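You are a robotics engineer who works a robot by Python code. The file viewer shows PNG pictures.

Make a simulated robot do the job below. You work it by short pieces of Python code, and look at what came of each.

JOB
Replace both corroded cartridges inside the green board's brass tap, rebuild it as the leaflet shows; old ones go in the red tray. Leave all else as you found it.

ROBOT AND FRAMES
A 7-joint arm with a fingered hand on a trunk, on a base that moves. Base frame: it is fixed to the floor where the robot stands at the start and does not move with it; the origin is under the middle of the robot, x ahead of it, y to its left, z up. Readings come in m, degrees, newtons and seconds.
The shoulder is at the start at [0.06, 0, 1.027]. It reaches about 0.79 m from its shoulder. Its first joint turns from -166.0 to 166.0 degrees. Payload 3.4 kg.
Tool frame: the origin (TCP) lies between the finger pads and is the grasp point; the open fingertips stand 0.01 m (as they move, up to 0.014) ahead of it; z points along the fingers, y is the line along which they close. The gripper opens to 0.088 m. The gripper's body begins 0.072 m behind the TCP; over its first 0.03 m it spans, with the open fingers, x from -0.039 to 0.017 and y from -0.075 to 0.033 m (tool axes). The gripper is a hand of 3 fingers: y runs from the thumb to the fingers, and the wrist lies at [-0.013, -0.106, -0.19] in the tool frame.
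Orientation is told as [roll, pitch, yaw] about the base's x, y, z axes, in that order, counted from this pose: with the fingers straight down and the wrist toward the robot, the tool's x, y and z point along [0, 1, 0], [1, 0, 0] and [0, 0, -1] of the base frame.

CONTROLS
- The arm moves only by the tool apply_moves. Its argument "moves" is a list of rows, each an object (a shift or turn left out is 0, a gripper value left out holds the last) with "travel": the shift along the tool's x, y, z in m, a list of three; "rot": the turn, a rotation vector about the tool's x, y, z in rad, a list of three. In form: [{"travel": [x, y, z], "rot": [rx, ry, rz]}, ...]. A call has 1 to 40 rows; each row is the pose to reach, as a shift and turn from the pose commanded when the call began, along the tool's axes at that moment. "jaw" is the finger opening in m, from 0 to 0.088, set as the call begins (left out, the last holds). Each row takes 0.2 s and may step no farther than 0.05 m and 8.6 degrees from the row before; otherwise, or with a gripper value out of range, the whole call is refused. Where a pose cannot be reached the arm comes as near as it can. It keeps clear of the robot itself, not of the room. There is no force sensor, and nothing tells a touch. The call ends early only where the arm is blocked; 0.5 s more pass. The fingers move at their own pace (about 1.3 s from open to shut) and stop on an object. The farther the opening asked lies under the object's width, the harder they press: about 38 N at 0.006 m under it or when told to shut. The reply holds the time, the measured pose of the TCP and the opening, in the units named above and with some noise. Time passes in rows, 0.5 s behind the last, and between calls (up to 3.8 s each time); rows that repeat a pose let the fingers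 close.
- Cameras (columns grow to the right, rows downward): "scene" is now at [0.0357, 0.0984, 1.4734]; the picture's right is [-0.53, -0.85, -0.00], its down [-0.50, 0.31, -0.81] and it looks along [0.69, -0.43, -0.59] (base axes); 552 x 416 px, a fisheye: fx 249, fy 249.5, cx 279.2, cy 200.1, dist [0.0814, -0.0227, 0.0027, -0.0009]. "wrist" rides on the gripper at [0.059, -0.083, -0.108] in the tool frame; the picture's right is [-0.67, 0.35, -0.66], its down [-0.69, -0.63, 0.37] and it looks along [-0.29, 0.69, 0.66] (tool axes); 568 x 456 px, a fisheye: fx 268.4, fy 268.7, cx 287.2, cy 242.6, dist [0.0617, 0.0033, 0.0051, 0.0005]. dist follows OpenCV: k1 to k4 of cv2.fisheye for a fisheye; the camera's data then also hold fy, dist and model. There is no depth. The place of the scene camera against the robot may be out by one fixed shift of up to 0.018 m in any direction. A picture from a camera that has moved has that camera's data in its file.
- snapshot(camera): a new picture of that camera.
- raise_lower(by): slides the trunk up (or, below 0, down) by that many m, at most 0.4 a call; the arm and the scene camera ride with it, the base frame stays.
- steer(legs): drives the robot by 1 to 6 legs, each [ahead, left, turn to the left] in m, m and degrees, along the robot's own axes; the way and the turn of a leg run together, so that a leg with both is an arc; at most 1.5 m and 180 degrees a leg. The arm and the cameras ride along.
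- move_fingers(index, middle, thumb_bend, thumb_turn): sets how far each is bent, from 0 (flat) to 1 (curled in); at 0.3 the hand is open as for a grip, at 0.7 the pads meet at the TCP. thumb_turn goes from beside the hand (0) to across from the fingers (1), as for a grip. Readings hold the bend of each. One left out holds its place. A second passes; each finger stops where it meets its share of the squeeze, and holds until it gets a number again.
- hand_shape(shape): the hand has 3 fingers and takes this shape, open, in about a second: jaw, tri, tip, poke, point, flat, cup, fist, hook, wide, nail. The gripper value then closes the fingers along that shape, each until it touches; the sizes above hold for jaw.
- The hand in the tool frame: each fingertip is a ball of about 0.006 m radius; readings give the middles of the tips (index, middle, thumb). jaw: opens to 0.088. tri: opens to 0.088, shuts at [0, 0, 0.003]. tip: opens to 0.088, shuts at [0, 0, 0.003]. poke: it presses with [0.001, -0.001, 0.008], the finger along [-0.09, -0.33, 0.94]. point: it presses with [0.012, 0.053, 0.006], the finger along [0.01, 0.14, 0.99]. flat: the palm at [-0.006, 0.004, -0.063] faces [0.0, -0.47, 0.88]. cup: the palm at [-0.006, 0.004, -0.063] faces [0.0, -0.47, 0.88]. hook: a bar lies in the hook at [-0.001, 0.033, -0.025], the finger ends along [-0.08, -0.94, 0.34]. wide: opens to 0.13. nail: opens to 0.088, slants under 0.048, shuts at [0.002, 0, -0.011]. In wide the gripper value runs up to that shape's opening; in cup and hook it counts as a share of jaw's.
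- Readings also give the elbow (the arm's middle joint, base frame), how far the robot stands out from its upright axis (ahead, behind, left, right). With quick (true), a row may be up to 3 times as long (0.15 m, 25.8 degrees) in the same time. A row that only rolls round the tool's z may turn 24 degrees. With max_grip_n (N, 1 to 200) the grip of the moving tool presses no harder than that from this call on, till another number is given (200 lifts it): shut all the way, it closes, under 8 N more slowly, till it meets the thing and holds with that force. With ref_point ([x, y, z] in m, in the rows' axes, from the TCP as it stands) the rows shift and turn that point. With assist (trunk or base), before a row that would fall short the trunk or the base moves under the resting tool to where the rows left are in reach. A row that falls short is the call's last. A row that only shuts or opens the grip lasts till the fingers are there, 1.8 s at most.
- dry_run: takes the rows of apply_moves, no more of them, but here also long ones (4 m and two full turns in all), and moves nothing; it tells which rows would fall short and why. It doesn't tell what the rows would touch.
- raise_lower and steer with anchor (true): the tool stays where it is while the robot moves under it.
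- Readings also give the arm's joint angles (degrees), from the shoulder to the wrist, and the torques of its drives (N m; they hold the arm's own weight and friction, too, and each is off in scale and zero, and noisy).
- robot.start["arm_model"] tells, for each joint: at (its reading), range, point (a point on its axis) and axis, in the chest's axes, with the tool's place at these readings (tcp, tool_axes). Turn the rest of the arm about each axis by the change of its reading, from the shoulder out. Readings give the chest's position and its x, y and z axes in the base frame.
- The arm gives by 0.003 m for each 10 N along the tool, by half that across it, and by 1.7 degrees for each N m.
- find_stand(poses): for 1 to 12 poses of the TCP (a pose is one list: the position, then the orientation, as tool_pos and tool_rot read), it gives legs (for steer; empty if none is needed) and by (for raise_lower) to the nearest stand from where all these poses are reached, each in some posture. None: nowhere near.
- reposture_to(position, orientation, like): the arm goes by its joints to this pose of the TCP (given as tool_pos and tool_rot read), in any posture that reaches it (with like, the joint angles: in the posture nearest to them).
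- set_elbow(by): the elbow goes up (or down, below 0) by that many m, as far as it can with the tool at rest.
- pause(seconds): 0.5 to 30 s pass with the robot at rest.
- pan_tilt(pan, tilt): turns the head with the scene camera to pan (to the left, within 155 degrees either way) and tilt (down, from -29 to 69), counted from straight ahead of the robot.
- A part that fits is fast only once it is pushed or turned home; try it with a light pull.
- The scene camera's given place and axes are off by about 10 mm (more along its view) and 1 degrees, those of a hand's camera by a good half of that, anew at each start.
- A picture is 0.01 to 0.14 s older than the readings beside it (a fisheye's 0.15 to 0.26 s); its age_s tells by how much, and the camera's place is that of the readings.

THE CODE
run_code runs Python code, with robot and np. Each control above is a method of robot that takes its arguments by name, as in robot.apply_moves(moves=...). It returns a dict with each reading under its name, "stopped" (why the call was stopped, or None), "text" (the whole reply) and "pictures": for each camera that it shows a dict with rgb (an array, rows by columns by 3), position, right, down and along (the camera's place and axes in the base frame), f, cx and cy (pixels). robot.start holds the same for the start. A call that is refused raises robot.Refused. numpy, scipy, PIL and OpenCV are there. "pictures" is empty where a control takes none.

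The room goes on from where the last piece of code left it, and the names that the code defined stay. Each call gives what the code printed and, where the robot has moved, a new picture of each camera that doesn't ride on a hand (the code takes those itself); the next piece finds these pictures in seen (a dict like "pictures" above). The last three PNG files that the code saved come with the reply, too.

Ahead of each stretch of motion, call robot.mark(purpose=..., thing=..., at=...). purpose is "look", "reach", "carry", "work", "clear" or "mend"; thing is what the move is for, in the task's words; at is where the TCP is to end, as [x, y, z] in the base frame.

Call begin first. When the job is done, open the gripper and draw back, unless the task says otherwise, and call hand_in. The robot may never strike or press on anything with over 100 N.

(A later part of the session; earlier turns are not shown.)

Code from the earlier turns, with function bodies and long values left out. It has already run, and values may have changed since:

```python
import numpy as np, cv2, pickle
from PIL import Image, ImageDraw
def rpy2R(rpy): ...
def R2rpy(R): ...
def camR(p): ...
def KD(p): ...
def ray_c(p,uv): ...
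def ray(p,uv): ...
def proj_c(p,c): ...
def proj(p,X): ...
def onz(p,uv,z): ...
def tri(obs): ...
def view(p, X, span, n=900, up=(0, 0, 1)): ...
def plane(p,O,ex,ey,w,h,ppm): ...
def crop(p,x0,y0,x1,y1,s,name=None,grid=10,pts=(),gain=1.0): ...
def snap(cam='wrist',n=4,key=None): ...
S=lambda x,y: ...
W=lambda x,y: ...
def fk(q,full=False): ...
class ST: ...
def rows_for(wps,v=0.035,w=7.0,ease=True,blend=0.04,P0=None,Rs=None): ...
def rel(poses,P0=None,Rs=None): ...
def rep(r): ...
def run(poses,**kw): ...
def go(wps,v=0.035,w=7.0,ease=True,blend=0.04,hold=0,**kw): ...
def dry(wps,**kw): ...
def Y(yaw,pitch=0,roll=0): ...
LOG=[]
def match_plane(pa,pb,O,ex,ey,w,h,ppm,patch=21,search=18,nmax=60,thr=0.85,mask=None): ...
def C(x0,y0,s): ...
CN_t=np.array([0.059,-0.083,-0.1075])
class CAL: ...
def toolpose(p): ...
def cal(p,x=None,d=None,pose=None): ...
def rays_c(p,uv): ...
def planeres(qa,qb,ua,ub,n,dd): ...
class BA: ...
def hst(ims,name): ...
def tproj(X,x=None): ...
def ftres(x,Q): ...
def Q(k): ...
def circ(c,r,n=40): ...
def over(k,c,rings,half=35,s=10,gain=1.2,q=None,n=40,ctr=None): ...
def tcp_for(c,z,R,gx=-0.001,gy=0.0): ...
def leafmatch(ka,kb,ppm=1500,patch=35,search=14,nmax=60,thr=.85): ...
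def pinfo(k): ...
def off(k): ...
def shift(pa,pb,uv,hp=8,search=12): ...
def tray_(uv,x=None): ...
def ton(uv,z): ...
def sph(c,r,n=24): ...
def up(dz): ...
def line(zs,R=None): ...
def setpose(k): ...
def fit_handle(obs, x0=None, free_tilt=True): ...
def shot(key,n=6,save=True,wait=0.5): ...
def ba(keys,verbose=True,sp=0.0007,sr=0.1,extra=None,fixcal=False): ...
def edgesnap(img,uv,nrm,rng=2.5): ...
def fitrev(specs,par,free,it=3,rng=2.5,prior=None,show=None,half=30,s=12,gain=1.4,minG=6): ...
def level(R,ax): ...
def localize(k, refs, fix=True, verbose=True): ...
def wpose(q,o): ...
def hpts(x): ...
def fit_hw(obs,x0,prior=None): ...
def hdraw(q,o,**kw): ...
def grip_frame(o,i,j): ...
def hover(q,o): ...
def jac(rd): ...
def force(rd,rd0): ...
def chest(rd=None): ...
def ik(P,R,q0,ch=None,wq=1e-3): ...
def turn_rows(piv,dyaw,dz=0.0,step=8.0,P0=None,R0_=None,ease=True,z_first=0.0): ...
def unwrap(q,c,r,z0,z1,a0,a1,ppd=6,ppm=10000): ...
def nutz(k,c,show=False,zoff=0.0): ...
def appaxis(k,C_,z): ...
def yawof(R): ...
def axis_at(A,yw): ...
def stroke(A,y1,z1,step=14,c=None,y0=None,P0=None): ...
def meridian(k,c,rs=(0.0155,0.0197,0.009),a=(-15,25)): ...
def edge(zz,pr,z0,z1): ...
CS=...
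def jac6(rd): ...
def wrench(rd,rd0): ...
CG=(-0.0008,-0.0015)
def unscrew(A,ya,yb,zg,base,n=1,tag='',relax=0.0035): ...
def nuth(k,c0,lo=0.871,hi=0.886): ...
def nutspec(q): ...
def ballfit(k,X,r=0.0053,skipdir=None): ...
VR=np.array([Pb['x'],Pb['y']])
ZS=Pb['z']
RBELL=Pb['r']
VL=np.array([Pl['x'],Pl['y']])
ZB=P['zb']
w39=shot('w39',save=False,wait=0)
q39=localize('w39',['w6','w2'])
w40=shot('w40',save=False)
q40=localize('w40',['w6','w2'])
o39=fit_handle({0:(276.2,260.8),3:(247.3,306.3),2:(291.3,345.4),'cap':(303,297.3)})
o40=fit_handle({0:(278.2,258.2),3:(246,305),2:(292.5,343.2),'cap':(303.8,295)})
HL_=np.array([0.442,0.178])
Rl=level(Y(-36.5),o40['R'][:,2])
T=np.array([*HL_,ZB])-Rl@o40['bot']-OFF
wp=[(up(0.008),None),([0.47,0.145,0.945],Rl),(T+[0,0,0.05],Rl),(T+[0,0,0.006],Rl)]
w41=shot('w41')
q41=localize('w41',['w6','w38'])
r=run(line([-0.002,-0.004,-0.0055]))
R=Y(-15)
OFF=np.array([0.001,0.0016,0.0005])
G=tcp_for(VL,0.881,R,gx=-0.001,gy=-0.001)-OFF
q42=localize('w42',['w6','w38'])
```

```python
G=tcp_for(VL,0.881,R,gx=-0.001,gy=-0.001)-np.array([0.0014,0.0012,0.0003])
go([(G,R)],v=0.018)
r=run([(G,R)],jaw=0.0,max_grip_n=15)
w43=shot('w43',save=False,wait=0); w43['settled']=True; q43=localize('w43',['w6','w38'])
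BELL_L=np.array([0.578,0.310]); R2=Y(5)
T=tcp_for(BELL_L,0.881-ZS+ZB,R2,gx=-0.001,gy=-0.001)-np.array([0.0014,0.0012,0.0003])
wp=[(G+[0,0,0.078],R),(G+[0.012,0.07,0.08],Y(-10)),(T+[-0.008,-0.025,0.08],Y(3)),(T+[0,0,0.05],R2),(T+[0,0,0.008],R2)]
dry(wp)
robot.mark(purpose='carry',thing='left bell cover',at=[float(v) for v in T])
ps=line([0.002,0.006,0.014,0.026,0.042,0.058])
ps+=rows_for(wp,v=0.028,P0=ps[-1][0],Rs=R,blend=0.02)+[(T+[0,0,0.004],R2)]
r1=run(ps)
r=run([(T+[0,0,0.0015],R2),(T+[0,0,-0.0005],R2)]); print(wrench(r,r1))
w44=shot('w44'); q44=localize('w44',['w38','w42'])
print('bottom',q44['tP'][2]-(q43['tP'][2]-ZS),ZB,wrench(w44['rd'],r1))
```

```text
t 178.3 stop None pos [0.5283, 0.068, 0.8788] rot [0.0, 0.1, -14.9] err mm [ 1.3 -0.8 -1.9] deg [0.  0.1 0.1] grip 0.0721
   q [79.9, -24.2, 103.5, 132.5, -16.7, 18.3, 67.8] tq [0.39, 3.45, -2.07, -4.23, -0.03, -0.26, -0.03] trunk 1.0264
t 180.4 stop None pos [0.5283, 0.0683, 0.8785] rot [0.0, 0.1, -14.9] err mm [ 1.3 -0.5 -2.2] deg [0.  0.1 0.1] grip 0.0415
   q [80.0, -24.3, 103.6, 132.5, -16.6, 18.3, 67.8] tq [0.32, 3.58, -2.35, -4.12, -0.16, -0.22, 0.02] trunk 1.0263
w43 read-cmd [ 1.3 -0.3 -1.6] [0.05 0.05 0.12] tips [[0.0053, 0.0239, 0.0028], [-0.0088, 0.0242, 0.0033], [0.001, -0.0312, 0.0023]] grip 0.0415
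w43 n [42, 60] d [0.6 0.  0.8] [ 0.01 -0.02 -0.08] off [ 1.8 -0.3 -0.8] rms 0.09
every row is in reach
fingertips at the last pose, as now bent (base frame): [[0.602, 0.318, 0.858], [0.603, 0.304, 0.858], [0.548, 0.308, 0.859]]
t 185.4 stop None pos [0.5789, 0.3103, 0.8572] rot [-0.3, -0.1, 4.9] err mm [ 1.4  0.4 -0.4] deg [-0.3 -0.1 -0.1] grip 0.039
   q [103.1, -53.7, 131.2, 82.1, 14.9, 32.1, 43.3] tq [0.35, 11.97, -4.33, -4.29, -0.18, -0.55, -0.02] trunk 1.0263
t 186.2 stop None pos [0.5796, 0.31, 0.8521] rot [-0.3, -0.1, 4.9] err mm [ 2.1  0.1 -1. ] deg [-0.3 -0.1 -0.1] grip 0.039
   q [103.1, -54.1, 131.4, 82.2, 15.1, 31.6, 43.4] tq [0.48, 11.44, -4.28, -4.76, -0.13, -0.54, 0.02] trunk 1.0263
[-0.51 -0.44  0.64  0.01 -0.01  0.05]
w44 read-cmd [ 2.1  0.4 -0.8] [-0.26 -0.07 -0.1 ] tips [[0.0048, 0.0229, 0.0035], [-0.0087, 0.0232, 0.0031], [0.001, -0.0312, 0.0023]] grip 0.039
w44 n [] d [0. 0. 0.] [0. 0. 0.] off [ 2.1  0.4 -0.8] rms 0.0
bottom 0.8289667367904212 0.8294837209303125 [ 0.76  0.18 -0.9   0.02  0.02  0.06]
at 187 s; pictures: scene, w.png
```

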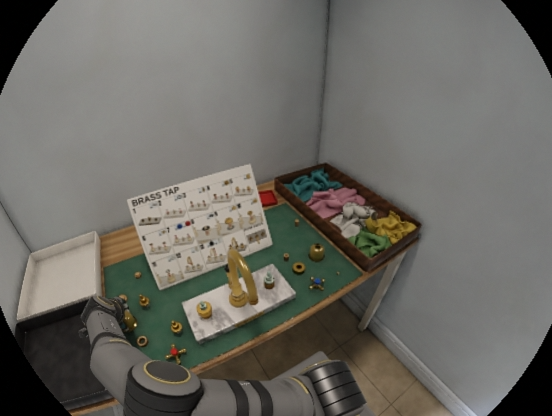

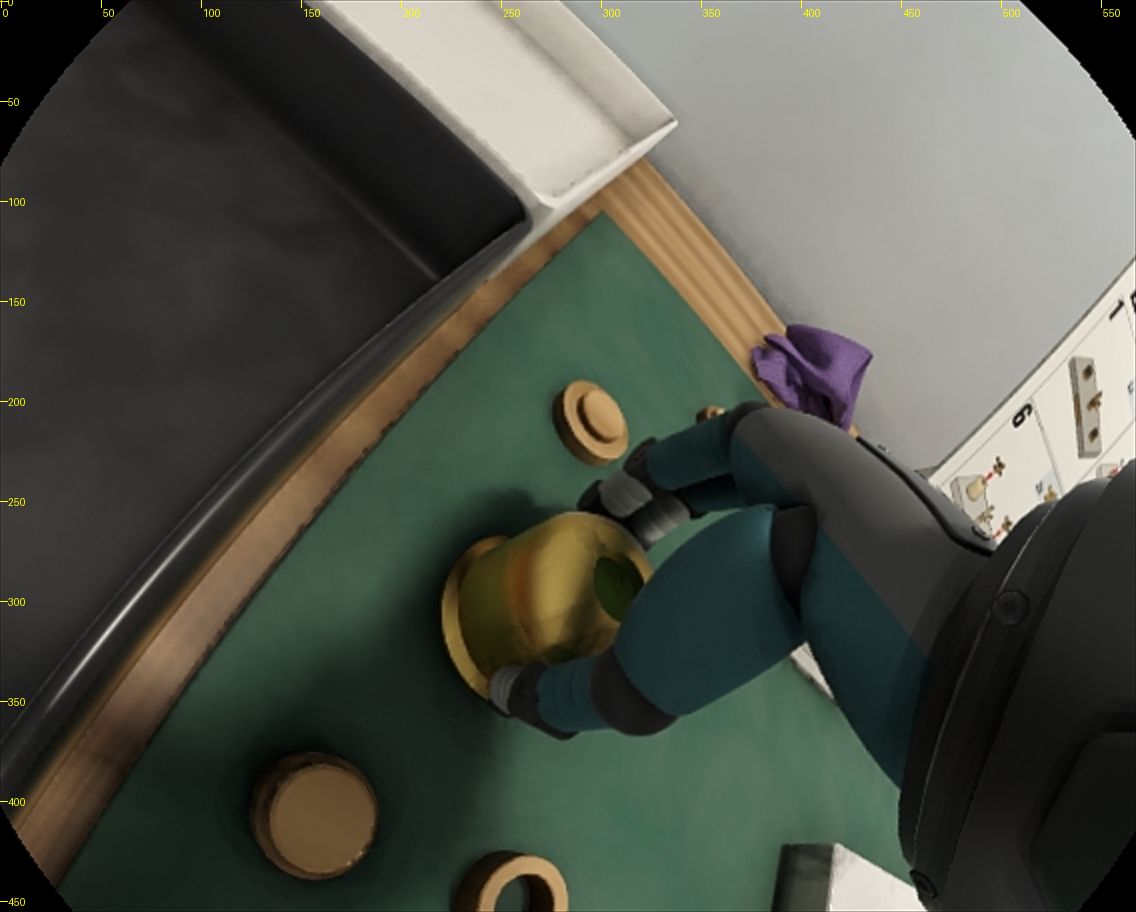

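```python
r=run(line([-0.0015])); print(wrench(r,r1))
BL_rest=(ST.P.copy(),ST.R.copy())
dry([(up(0.07),None),([0.55,0.2,0.94],Y(-40)),([*VL,0.935],Y(-110)),([*VL,0.885],Y(-125))]+[([*VL,0.885],Y(y_)) for y_ in list(range(-110,6,20))+[5]+list(range(-10,-126,-20))+[-125]])
q=np.array(ST.r['joint angles'])
for P_,yw in [([0.55,0.2,0.94],-40),([*VL,0.935],-80),([*VL,0.935],-110)]+[([*VL,0.885],y_) for y_ in (-125,-100,-70,-40,-10,5)]:
    q,e,pts=ik(P_,Y(yw),q); print(yw,np.round(q),round(e,1),np.round(pts[3],2),np.round(pts[5],2))
```

```text
t 187.2 stop None pos [0.5793, 0.3109, 0.8513] rot [-0.3, -0.1, 4.9] err mm [ 1.8  1.  -0.3] deg [-0.3 -0.1 -0.1] grip 0.039
   q [103.2, -54.2, 131.5, 82.2, 15.2, 31.4, 43.4] tq [0.23, 11.44, -4.38, -4.27, -0.16, -0.55, 0.02] trunk 1.0263
[-0.14 -0.23  0.4   0.01  0.01  0.05]
every row is in reach
fingertips at the last pose, as now bent (base frame): [[0.519, 0.049, 0.882], [0.508, 0.057, 0.882], [0.546, 0.096, 0.883]]
-40 [ 88. -51. 108.  90.  12.  62.  75.] 0.0 [0.19 0.12 1.18] [0.46 0.26 1.13]
-80 [ 90. -53.  99. 102.  16.  75.  94.] 0.0 [0.19 0.12 1.18] [0.5  0.17 1.12]
-110 [103. -59. 101.  88.  24.  96. 113.] 0.0 [0.24 0.13 1.16] [0.55 0.17 1.12]
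-125 [110. -65. 106.  86.  33.  99. 125.] 0.0 [0.27 0.14 1.13] [0.58 0.16 1.07]
-100 [100. -61. 105.  95.  25.  84. 108.] 0.0 [0.23 0.14 1.14] [0.53 0.18 1.07]
-70 [ 88. -54. 104. 109.  17.  62.  89.] 0.0 [0.19 0.13 1.17] [0.48 0.16 1.07]
-40 [ 79. -42. 101. 123.   8.  38.  71.] 0.0 [0.16 0.09 1.22] [0.44 0.13 1.07]
-10 [ 74. -25.  97. 134.  -5.  16.  52.] 0.0 [0.17 0.03 1.26] [0.42 0.08 1.07]
5 [ 75. -14.  95. 137. -14.   8.  41.] 0.0 [ 0.19 -0.02  1.28] [0.42 0.05 1.07]
at 187 s; pictures: scene
```

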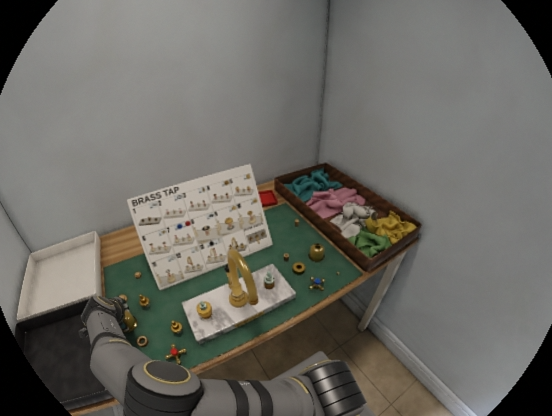

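```python
r=run(line([-0.0015])); print(wrench(r,r1))
BL_rest=(ST.P.copy(),ST.R.copy())
dry([(up(0.07),None),([0.55,0.2,0.94],Y(-60)),([*VL,0.935],Y(-140)),([*VL,0.885],Y(-165))]+[([*VL,0.885],Y(y_)) for y_ in list(range(-145,-2,20))+[-2]+list(range(-20,-166,-20))+[-165]])
q=np.array([110,-65,106,86,33,99,125.])
for yw in (-140,-155,-165,-175):
    q,e,pts=ik([*VL,0.885],Y(yw),q); cpos=np.array([*VL,0.884])+Y(yw)@(CN_t+CAL.x[:3]); print(yw,np.round(q),round(e,1),np.round(pts[3],2),np.round(pts[5],2),np.round(cpos,3))
print('knob',tri([(Q('w4'),W(575,360)),(Q('w13'),W(178,111)),(Q('w9'),(334.4,69.3)),(Q('w19'),W(613,335))]))
```

```text
t 187.6 stop None pos [0.5794, 0.3108, 0.8517] rot [-0.3, -0.1, 4.9] err mm [1.9 0.9 1.6] deg [-0.3 -0.1 -0.1] grip 0.0391
   q [103.2, -54.4, 131.5, 82.1, 15.2, 31.4, 43.5] tq [-0.38, 11.02, -4.04, -4.48, -0.02, -0.34, 0.06] trunk 1.0264
[ 1.29 -0.31  0.26  0.02  0.02  0.12]
every row is in reach
fingertips at the last pose, as now bent (base frame): [[0.507, 0.059, 0.882], [0.504, 0.073, 0.881], [0.558, 0.078, 0.883]]
-140 [115. -66. 107.  82.  38. 106. 136.] 0.0 [0.29 0.13 1.12] [0.6  0.15 1.07] [0.633 0.077 0.998]
-155 [120. -67. 107.  80.  45. 111. 148.] 0.0 [0.31 0.12 1.12] [0.62 0.13 1.07] [0.631 0.049 0.998]
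-165 [122. -67. 107.  80.  49. 113. 156.] 0.0 [0.32 0.12 1.12] [0.63 0.11 1.07] [0.626 0.031 0.998]
-175 [124. -67. 107.  81.  54. 114. 164.] 0.0 [0.32 0.11 1.12] [0.63 0.09 1.07] [0.618 0.015 0.998]
knob (array([ 0.5934431 , -0.02383873,  0.94150354]), [array([-0.3,  0.1]), array([0.4, 0.3]), array([ 0.4, -0.4]), array([-0.1, -0.1])])
at 188 s; pictures: scene
```

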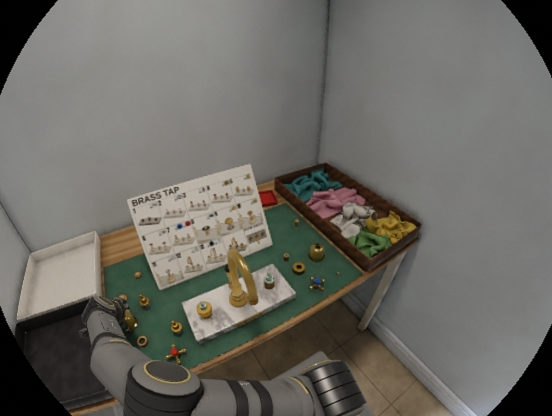

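```python
robot.mark(purpose='clear',thing='left bell cover',at=[float(v) for v in ST.P+[0,0,0.06]])
run(line([0.0015,0.002,0.008,0.022,0.042,0.062]),jaw=0.066)
R=Y(-155); OFF=np.array([0.0014,0.001,0.0003])
G=tcp_for(VL,0.885,R,gx=-0.001,gy=-0.0015)-OFF
robot.mark(purpose='reach',thing='left nut',at=[float(v) for v in G])
go([([0.565,0.25,0.94],Y(-40)),([0.535,0.11,0.945],Y(-125)),(G+[0,0,0.05],R)],v=0.028,w=8.3,jaw=0.056)
w45=shot('w45')
q45=Q('w45')
hst([over('w45',VL,[(0.0159,ZS),(0.0198,0.8745),(0.0198,0.892),(0.009,0.904),(0.0038,0.919)],half=50,s=9)],'a.png')
```

```text
t 189.4 stop None pos [0.5803, 0.3111, 0.9121] rot [-0.3, -0.1, 4.9] err mm [2.8 1.2 0. ] deg [-0.3 -0.1 -0.1] grip 0.0664
   q [101.8, -48.9, 128.0, 79.7, 14.1, 38.8, 41.1] tq [-0.35, 11.11, -4.03, -3.98, -0.2, -0.41, 0.0] trunk 1.0263
t 194.1 stop None pos [0.5249, 0.0693, 0.9355] rot [0.2, 0.2, -155.0] err mm [0.  2.5 0.8] deg [-0.1 -0.3 -0. ] grip 0.0562
   q [119.7, -60.4, 105.9, 77.7, 39.4, 114.9, 149.2] tq [-0.18, 10.43, -4.82, -2.34, -0.26, 0.32, 0.03] trunk 1.0267
w45 read-cmd [0.2 2.4 0.8] [-0.11 -0.31  0.12] tips [[0.0049, 0.0334, 0.0032], [-0.0087, 0.0337, 0.0033], [-0.0005, -0.0343, 0.0029]] grip 0.0562
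at 195 s; pictures: scene, w.png, a.png
```

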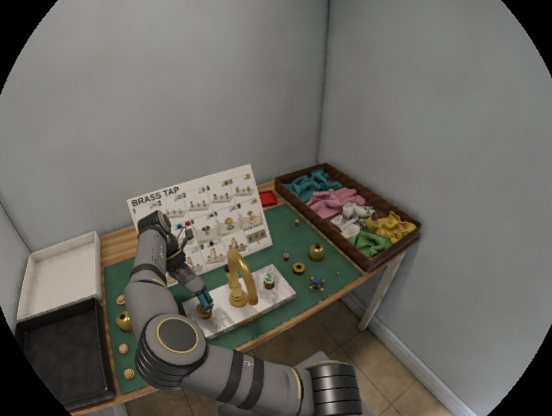

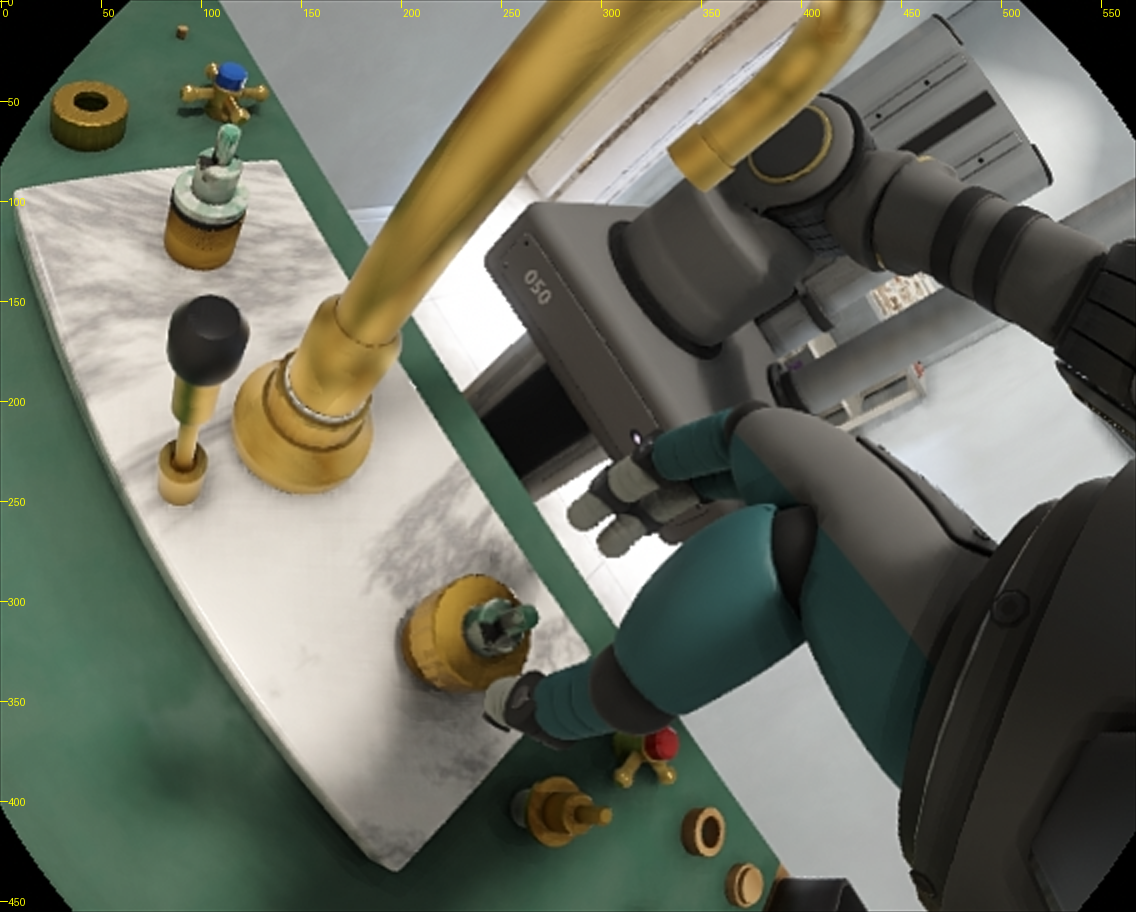

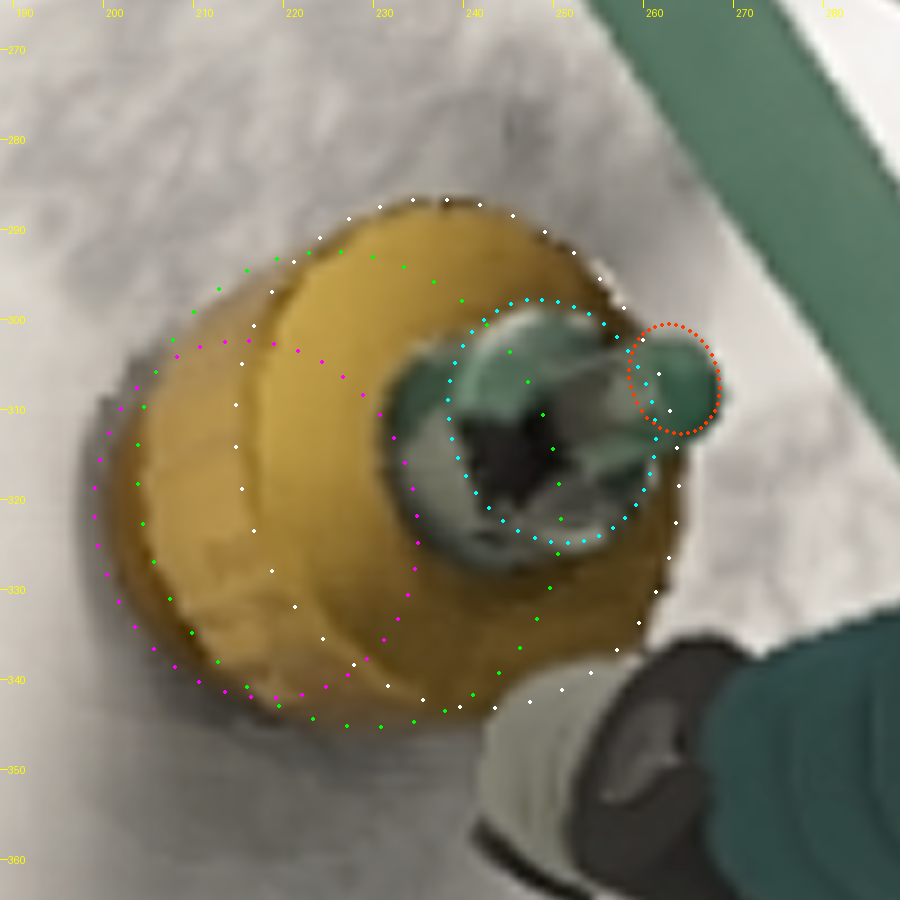

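```python
def fitvalve(k,c0,q=None,show=None):
    q=Q(k) if q is None else q
    a=fitrev([(q,0.0159,ZS,(-40,25)),(q,0.0089,0.9035,(-110,-60)),(q,0.0038,0.9187,(-170,-90))],dict(x=c0[0],y=c0[1]),['x','y'],rng=3,show=show,half=45,s=8)
    return np.array([a['x'],a['y']])
AL={-155:appaxis('w45',fitvalve('w45',VL),0.883),-15:appaxis('w43',VL,0.883)}
AL[-15]=(AL[-15]+appaxis('w42',VL,0.883))/2; print(AL)
def brief(r): 
    ST.r=r; LOG.append((ST.P.copy(),ST.R.copy(),{k:v for k,v in r.items() if k!='pictures'}))
def runq(poses,**kw):
    r=robot.apply_moves(moves=rel(poses),**kw); ST.P,ST.R=poses[-1][0].copy(),poses[-1][1].copy(); brief(r)
    if r['stopped']: print(r['text']); raise RuntimeError('stopped')
    return r
def st(r): return f"t {r['time_s']} err {np.round((np.array(r['tool_pos'])-ST.P)*1e3,1)} yaw {r['tool_rot'][2]} grip {r['grip_width']} q {np.round(r['joint angles']).astype(int).tolist()}"
zg=0.8847; R=Y(-155)
G=np.array([*axis_at(AL,-155),zg])-R@np.array([*CG,0])
go([(G,R)],v=0.018)
robot.mark(purpose='work',thing='left nut',at=[float(v) for v in G+[0,0,0.008]])
r=runq([(ST.P,ST.R)],jaw=0.0,max_grip_n=20); print(st(r),r['fingertips'])
w46=shot('w46',save=False,wait=0); nuth('w46',VL)
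r=runq(stroke(AL,-3,zg+0.001,step=16)); print(st(r),r['fingertips'],r['joint torques'])
w47=shot('w47',save=False); q47=localize('w47',['w6','w38']); nuth('w47',VL)
hst([crop(w46,215,235,335,355,6,gain=1.4),crop(w47,215,235,335,355,6,gain=1.4)],'a.png')
```

```text
{'x': '0.5270+-0.11', 'y': '0.0701+-0.11'} rms 0.78
w45 c tool [-0.2 -1.9 52.5] axis in command space [0.5265 0.0678 0.8822]
w43 c tool [ 0.3 -1.8 -3.1] axis in command space [0.5254 0.0696 0.8838]
w42 c tool [-0.6 -1.8 52.5] axis in command space [0.5255 0.0683 0.883 ]
{-155: array([0.52647084, 0.06776665]), -15: array([0.52546955, 0.06894665])}
t 196.6 stop None pos [0.5266, 0.0679, 0.8842] rot [0.2, 0.2, -154.9] err mm [ 1.2  1.5 -0.5] deg [-0.1 -0.3  0.1] grip 0.0562
   q [120.3, -65.3, 108.7, 80.0, 43.1, 109.5, 148.8] tq [0.12, 10.61, -4.86, -2.31, -0.29, 0.36, -0.01] trunk 1.0267
t 198.4 err [0.9 1.  1.1] yaw -154.8 grip 0.0312 q [120, -65, 109, 80, 43, 109, 149] [[0.0049, 0.0207, 0.0033], [-0.0103, 0.0234, 0.0034], [-0.0003, -0.0242, 0.0023]]
w46 read-cmd [2.3 0.4 1.1] [-0.16 -0.24  0.21] tips [[0.0049, 0.0207, 0.0033], [-0.0103, 0.0234, 0.0034], [-0.0003, -0.0242, 0.0023]] grip 0.0312
w46 [0.5264 0.0696] bottom,rim,neck [[21.8, 22.4, 17.8], [34.0, 36.0, 29.7], [53.3, 51.8, 47.2]]
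t 201.2 err [5.8 1.9 0.7] yaw -3.2 grip 0.0029 q [76, -21, 97, 135, -8, 12, 46] [[0.0054, 0.0075, 0.0039], [-0.0107, 0.0077, 0.0038], [0.012, 0.0101, -0.0056]] [-2.62, 3.63, 1.8, 3.16, 0.15, 2.67, -0.3]
w47 read-cmd [6.3 0.5 1.7] [ 0.05 -0.62 -0.22] tips [[0.0059, 0.0084, 0.0042], [-0.0107, 0.0077, 0.0038], [0.0119, 0.0093, -0.006]] grip 0.0022
w47 n [47, 60] d [0.9 0.3 0.9] [-0.06  0.04  0.02] off [7.2 0.8 2.7] rms 0.11
w47 [0.5256 0.0659] bottom,rim,neck [[28.3, 28.0, 28.1], [29.6, 30.9, 30.2], [48.2, 50.2, 50.7]]
at 202 s; pictures: scene, a.png
```

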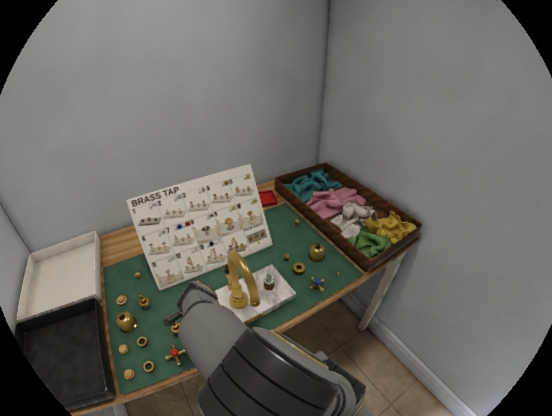

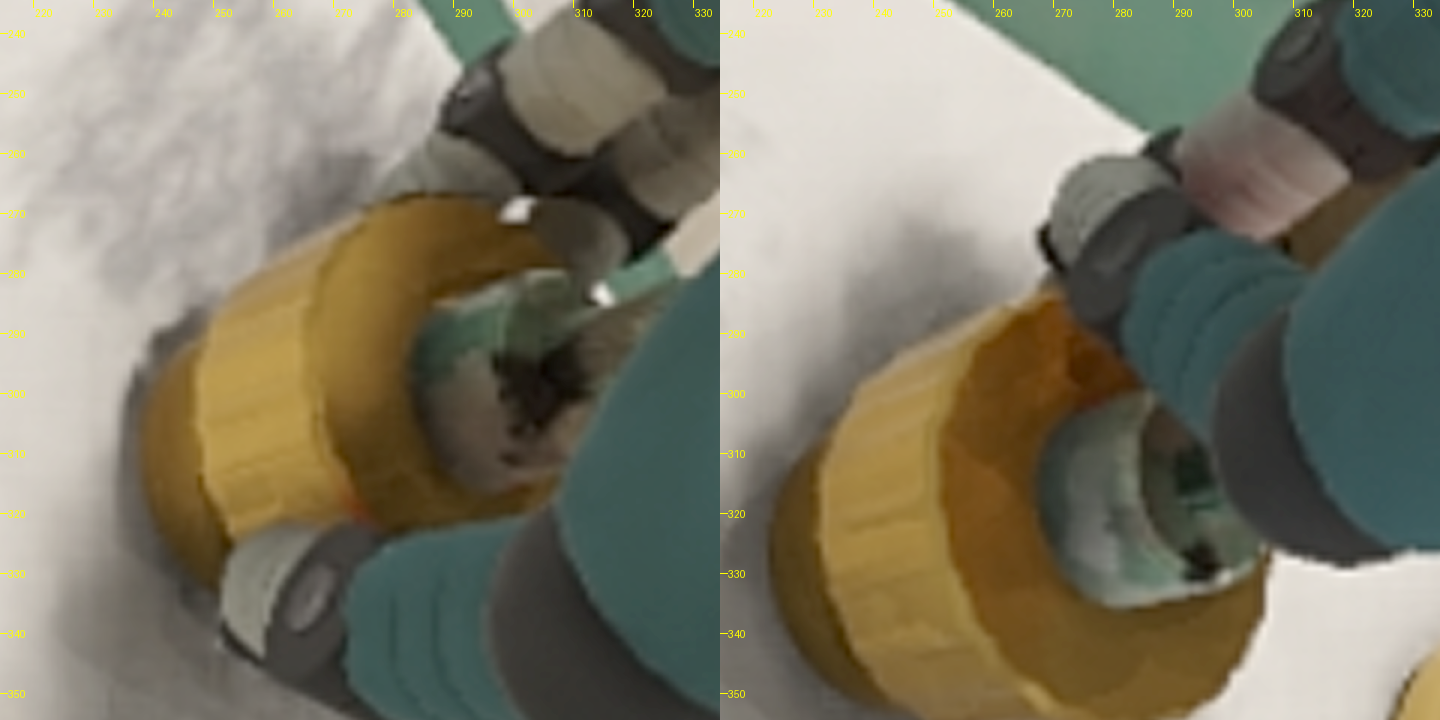

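```python
crop(w47,0,0,568,456,2,'b.png',grid=50)
robot.mark(purpose='mend',thing='left nut',at=[float(v) for v in ST.P])
r=runq([(ST.P,ST.R)],jaw=0.056); print(st(r),r['fingertips'],r['joint torques'])
w48=shot('w48'); q48=localize('w48',['w6','w38'])
hst([over('w48',VL,[(0.0159,ZS),(0.0198,0.8745),(0.0198,0.892),(0.009,0.904),(0.0038,0.919)],half=60,s=8)],'a.png')
```

```text
t 204.4 err [ 0.5 -0.3 -0.6] yaw -3.1 grip 0.0561 q [76, -20, 97, 135, -8, 12, 46] [[0.0055, 0.0342, 0.003], [-0.0089, 0.0345, 0.0034], [0.0, -0.0351, 0.0028]] [0.46, 2.34, -1.77, -4.78, 0.03, -0.57, 0.05]
w48 read-cmd [ 0.6 -0.2 -0.9] [-0.16 -0.08 -0.09] tips [[0.0055, 0.0342, 0.003], [-0.0089, 0.0345, 0.0034], [0.0, -0.0351, 0.0028]] grip 0.056
w48 n [48, 60] d [0.9 0.1 1. ] [ 0.05  0.04 -0.04] off [ 1.5 -0.1  0.1] rms 0.12
at 205 s; pictures: scene, b.png, w.png, a.png
```

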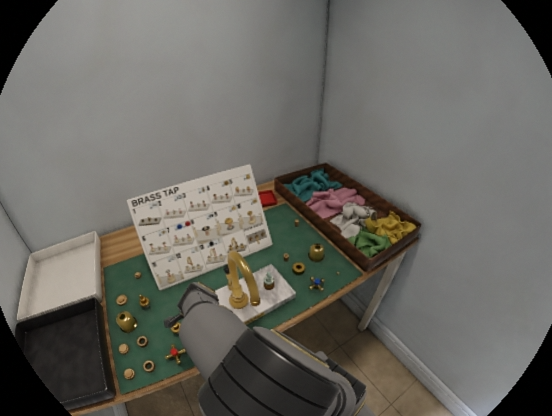

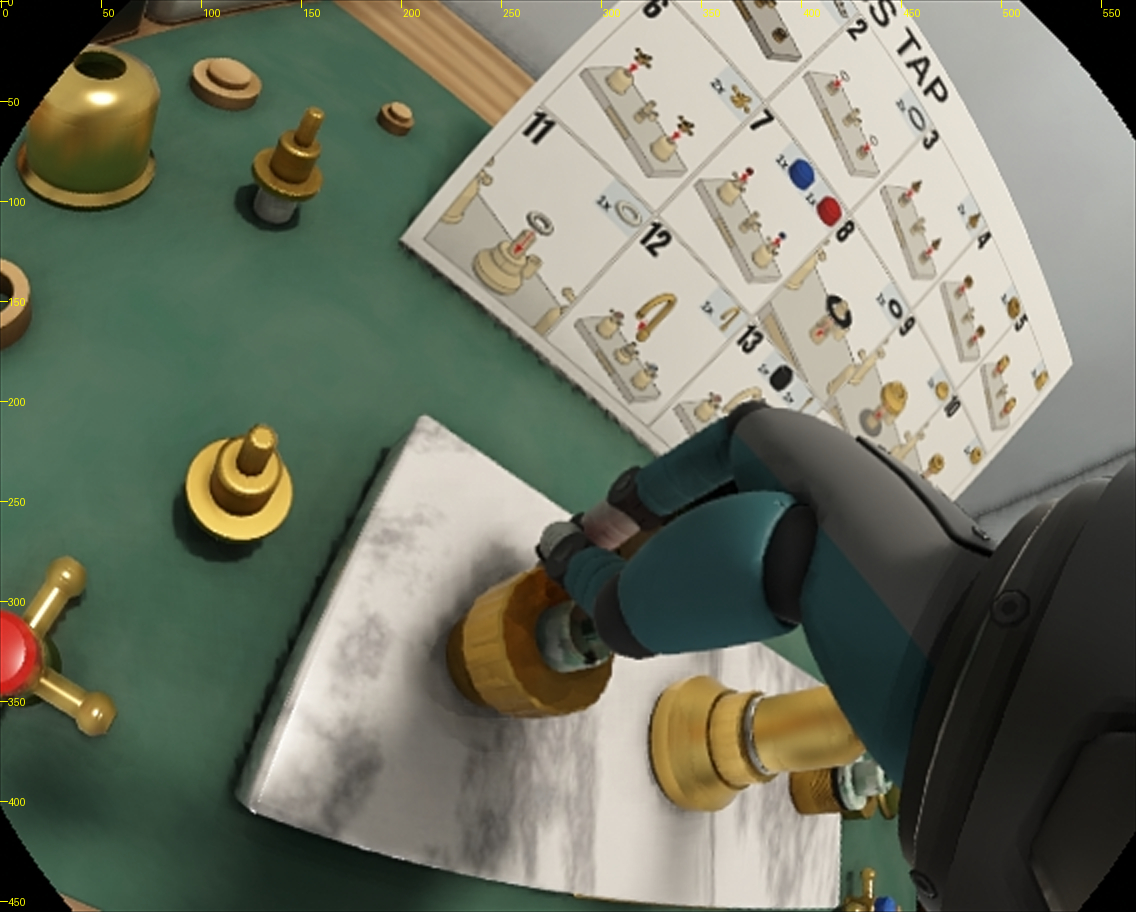

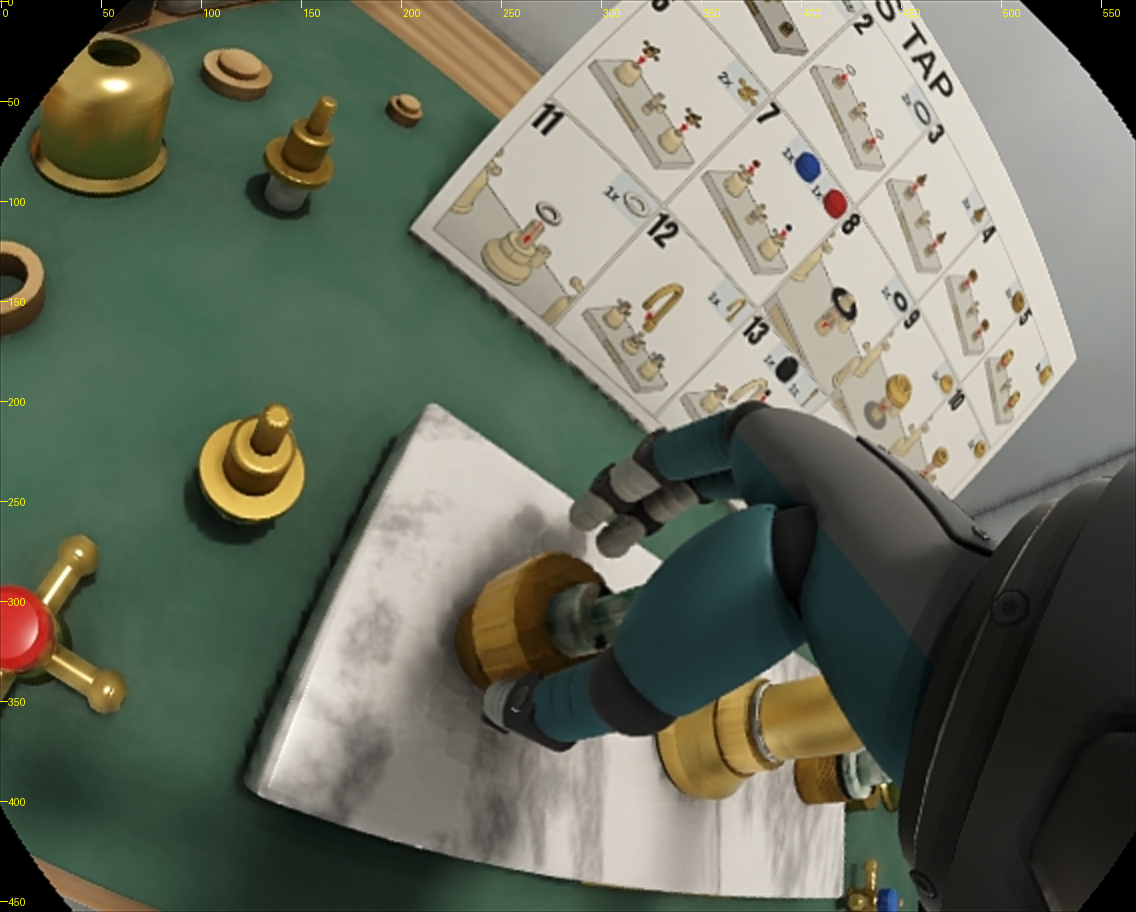

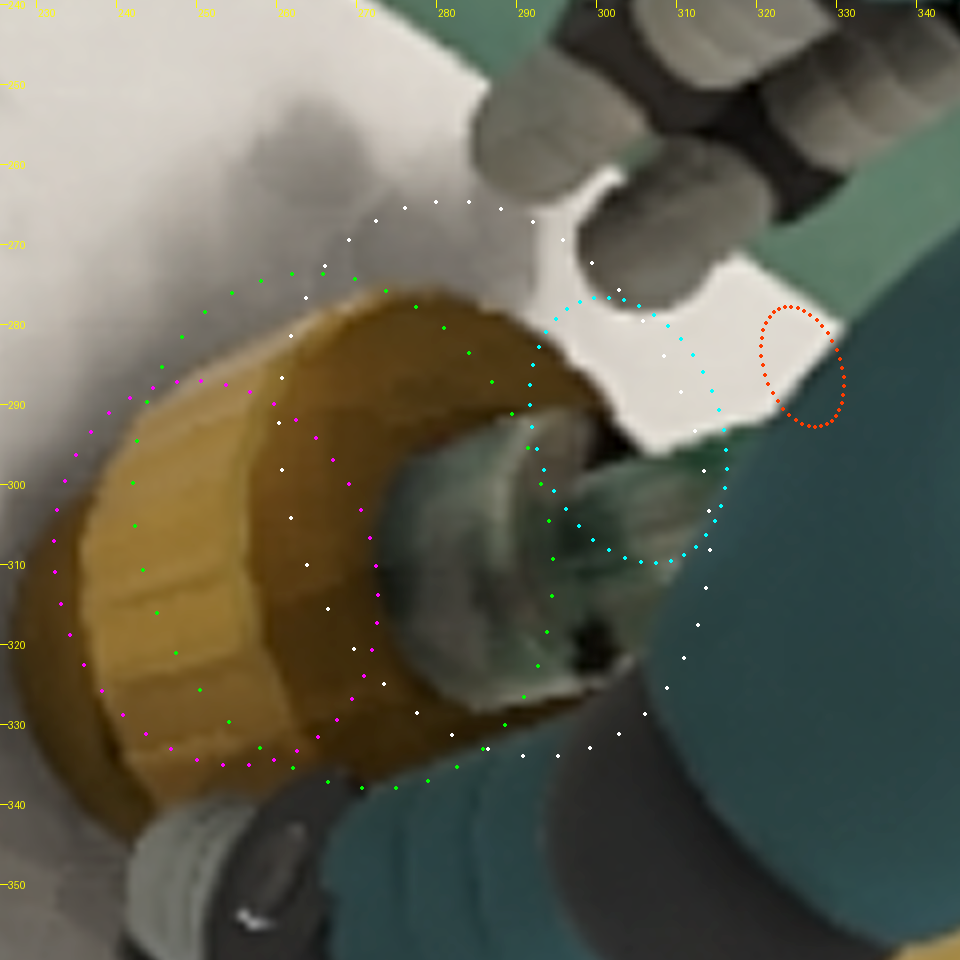

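```python
c0=onz(q48,(227.5,319.5),ZS)[:2]; d=c0-q48['position'][:2]; c0=c0+d/np.linalg.norm(d)*0.0159
a=fitrev([(q48,0.0159,ZS,(-40,25)),(q48,0.0089,0.9035,(-110,-60)),(q48,0.0092,'z3',(-60,70)),(q48,0.0198,'z1',(-60,20)),(q48,0.0197,'z2',(-150,-95))],dict(x=c0[0],y=c0[1],z1=0.8745,z2=0.892,z3=0.893),['x','y','z1','z2','z3'],rng=3,it=4,show='a.png',half=50,s=8)
VL2=np.array([a['x'],a['y']]); print(VL2-VL)
def topview(k,O,w,h,z,ppm=3000): return plane(Q(k),[O[0],O[1],z],[0,-1,0],[-1,0,0],w,h,ppm)
Image.fromarray(np.vstack([topview(k,(0.65,0.16),0.38,0.22,ZS,2400) for k in ('w42','w48')])).save('b.png')
for k,c_ in (('w46',(0.5264,0.0696)),('w48',VL2)):
    res=[]
    for aa in ((-35,-15),(-20,5),(0,20)):
        zz,(pb,pn,pk)=meridian(k,c_,a=aa); zb=edge(zz,pb,0.853,0.860); z1=edge(zz,pn,0.872,0.8775); res.append(z1-zb)
    print(k,np.round(np.array(res)*1e3,1))
```

```text
{'x': '0.5216+-0.20', 'y': '0.0741+-0.17', 'z1': '0.8761+-0.47', 'z2': '0.8938+-0.37', 'z3': '0.8980+-0.42'} rms 0.79
[-0.00563314  0.00471307]
w46 [21.6 21.5 17.8]
w48 [16.6 18.  17.4]
at 205 s; pictures: a.png, b.png
```

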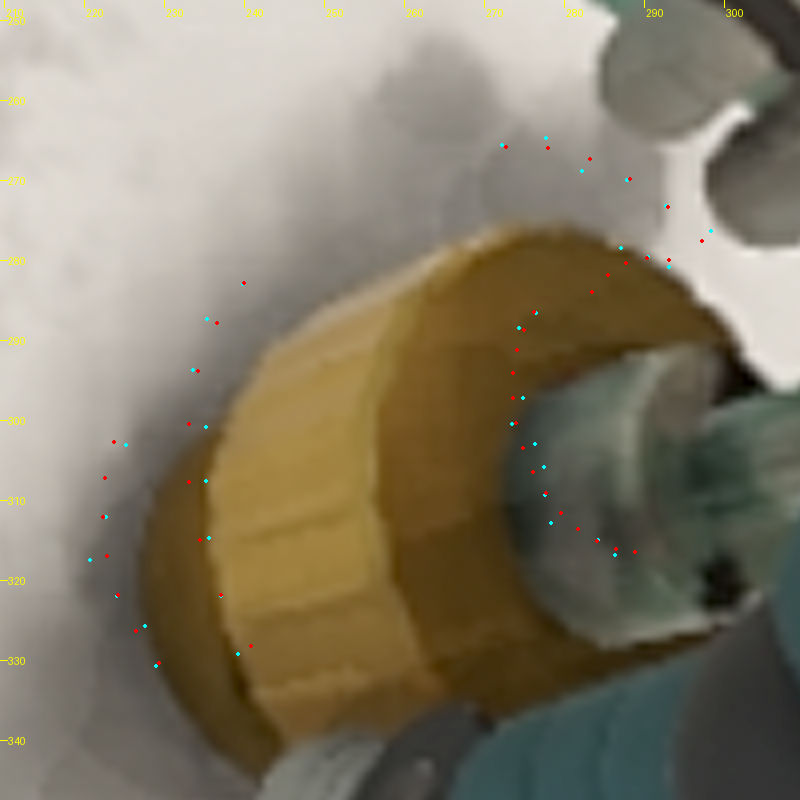

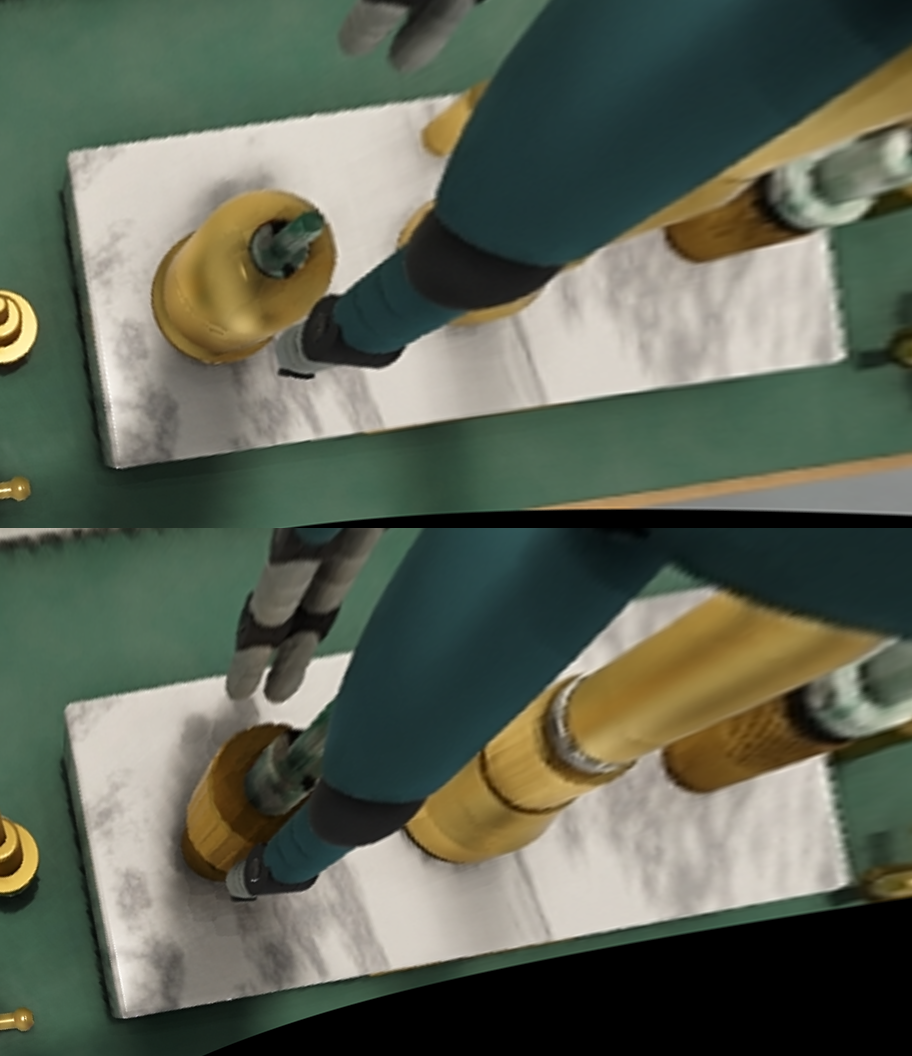

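```python
def fitnutvalve(k,c0,dz=0.0,show=None,q=None,rng=2.5):
    q=Q(k) if q is None else q
    a=fitrev([(q,0.0159,ZS,(-40,25)),(q,0.0089,0.9035,(-110,-60)),(q,0.0092,'z0+0.0187',(-60,70)),(q,0.0198,'z0',(-60,20)),(q,0.0195,'z0+0.0178',(-150,-95))],dict(x=c0[0],y=c0[1],z0=ZS+0.0178+dz),['x','y','z0'],rng=rng,it=4,show=show,half=50,s=8)
    print('  nut up by',round((a['z0']-ZS-0.0178)*1e3,1))
    return a
a=fitnutvalve('w48',VL+[-0.0075,-0.001]); b=fitnutvalve('w46',(0.5264,0.0696)); hst(a['ims']+b['ims'],'a.png')
VL2=np.array([a['x'],a['y']]); print(VL2,VL2-VL)
for k,c_ in (('w24',CS['w24']),): 
    localize(k,['w6','w2']); fitnutvalve(k,VR)
```

```text
{'x': '0.5188+-0.12', 'y': '0.0690+-0.08', 'z0': '0.8738+-0.19'} rms 0.52
  nut up by -0.6
{'x': '0.5286+-0.17', 'y': '0.0695+-0.08', 'z0': '0.8770+-0.24'} rms 0.71
  nut up by 2.6
[0.51883712 0.06899053] [-0.00837104 -0.00034735]
w24 n [43, 53] d [0.1 0.2 0.4] [-0.03 -0.02  0.04] off [ 1.4 -0.4  0.4] rms 0.06
{'x': '0.5565+-0.12', 'y': '-0.1314+-0.10', 'z0': '0.8740+-0.19'} rms 0.66
  nut up by -0.4
at 205 s; pictures: a.png
```

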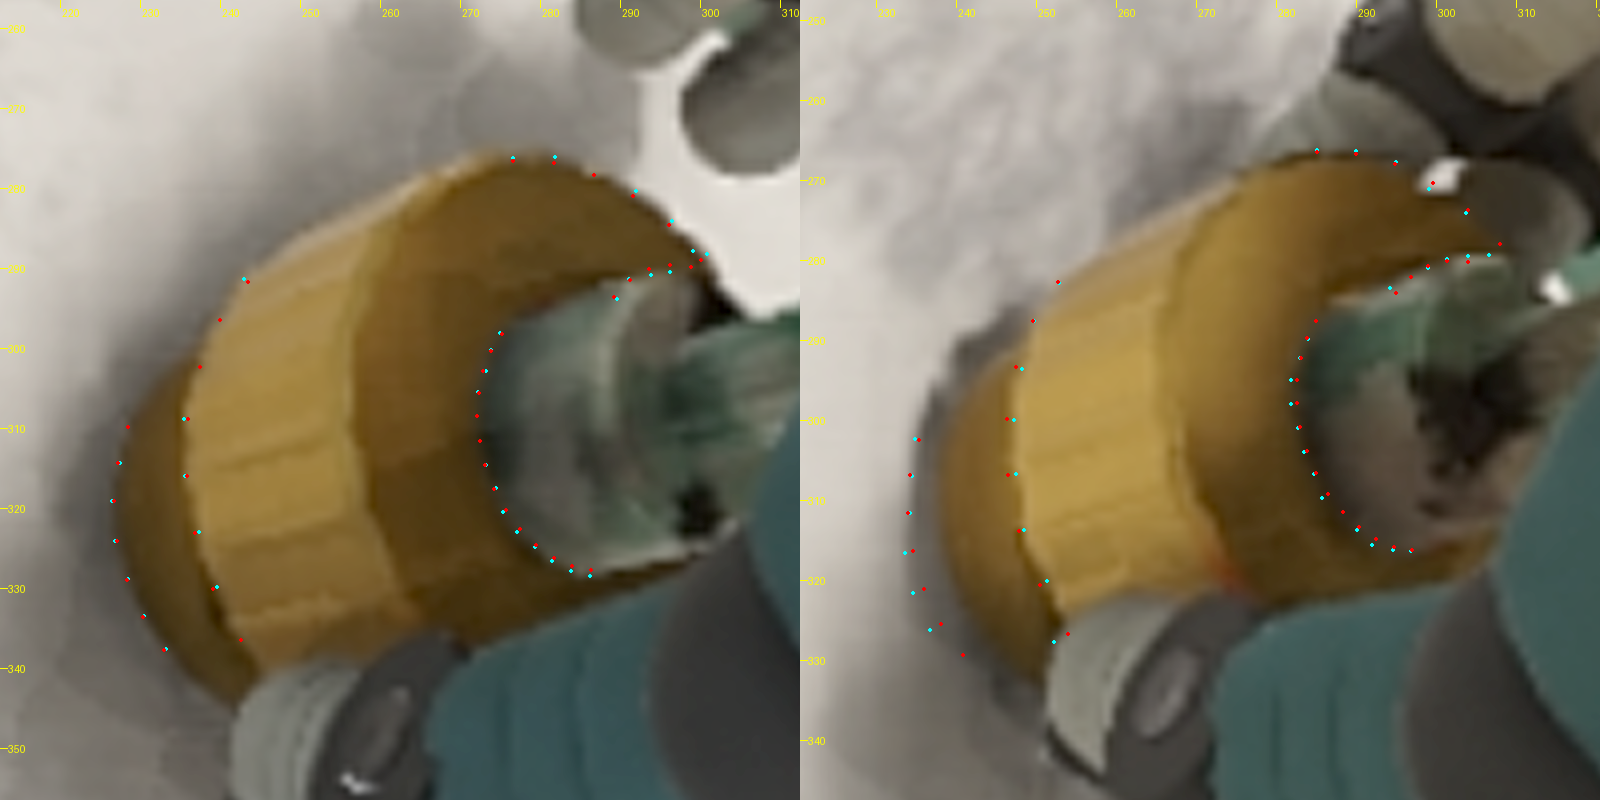

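```python
dV=VL2-VL; VL=VL2.copy()
AL={-155:AL[-155]+dV+np.array([0.0,0.0]),-3:appaxis('w48',VL,0.883)}; print(AL)
CG=(0.0005,-0.0015); zg=0.885
P1_=np.array([*axis_at(AL,-3),zg])-Y(-3)@np.array([*CG,0])
ps=[((ST.P+P1_)/2,ST.R),(P1_,ST.R)]+stroke(AL,-155,zg,step=20,c=CG,P0=P1_,y0=-3)
r=runq(ps); print(st(r))
w49=shot('w49',save=False)
def ctool(k,a,z=0.883):
    q=Q(k); c=q['tR'].T@(np.array([a['x'],a['y'],z])-q['tP']); print('  c tool',np.round(c*1e3,1)); return c
def fitnut2(k,c0,dz=0.0,show='a.png',rng=3):
    # nut only, with its height known: robust against the shadow round the valve's foot
    q=Q(k); z0=ZS+0.0174+dz
    return fitrev([(q,0.0092,z0+0.0187,(-60,70)),(q,0.0198,z0,(-60,20)),(q,0.0195,z0+0.0178,(-160,-90))],dict(x=c0[0],y=c0[1]),['x','y'],rng=rng,it=4,show=show,half=50,s=8)
a=fitnut2('w49',VL); c=ctool('w49',a)
a46=fitnut2('w46',(0.5264,0.0696),show=None); ctool('w46',a46); a24=fitnut2('w24',VR,show=None); ctool('w24',a24)
```

```text
w48 c tool [-1.1 -9.7  2.8] axis in command space [0.5173 0.069  0.8829]
{-155: array([0.5180998, 0.0674193]), -3: array([0.51731039, 0.0690468 ])}
t 207.7 err [ 2.   1.  -0.7] yaw -155.2 grip 0.0551 q [118, -65, 108, 82, 43, 109, 149]
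w49 read-cmd [2.2 0.3 0.1] [-0.01 -0.21 -0.14] tips [[0.0055, 0.0342, 0.003], [-0.0089, 0.0345, 0.0034], [0.0002, -0.0355, 0.0023]] grip 0.0551
{'x': '0.5181+-0.10', 'y': '0.0685+-0.11'} rms 0.39
  c tool [-1.1  0.1  2.1]
{'x': '0.5261+-0.14', 'y': '0.0698+-0.19'} rms 0.65
  c tool [-3.5  0.3  2.8]
{'x': '0.5564+-0.08', 'y': '-0.1310+-0.14'} rms 0.73
  c tool [ 0.  -1.5  1.1]
at 208 s; pictures: scene, a.png
```

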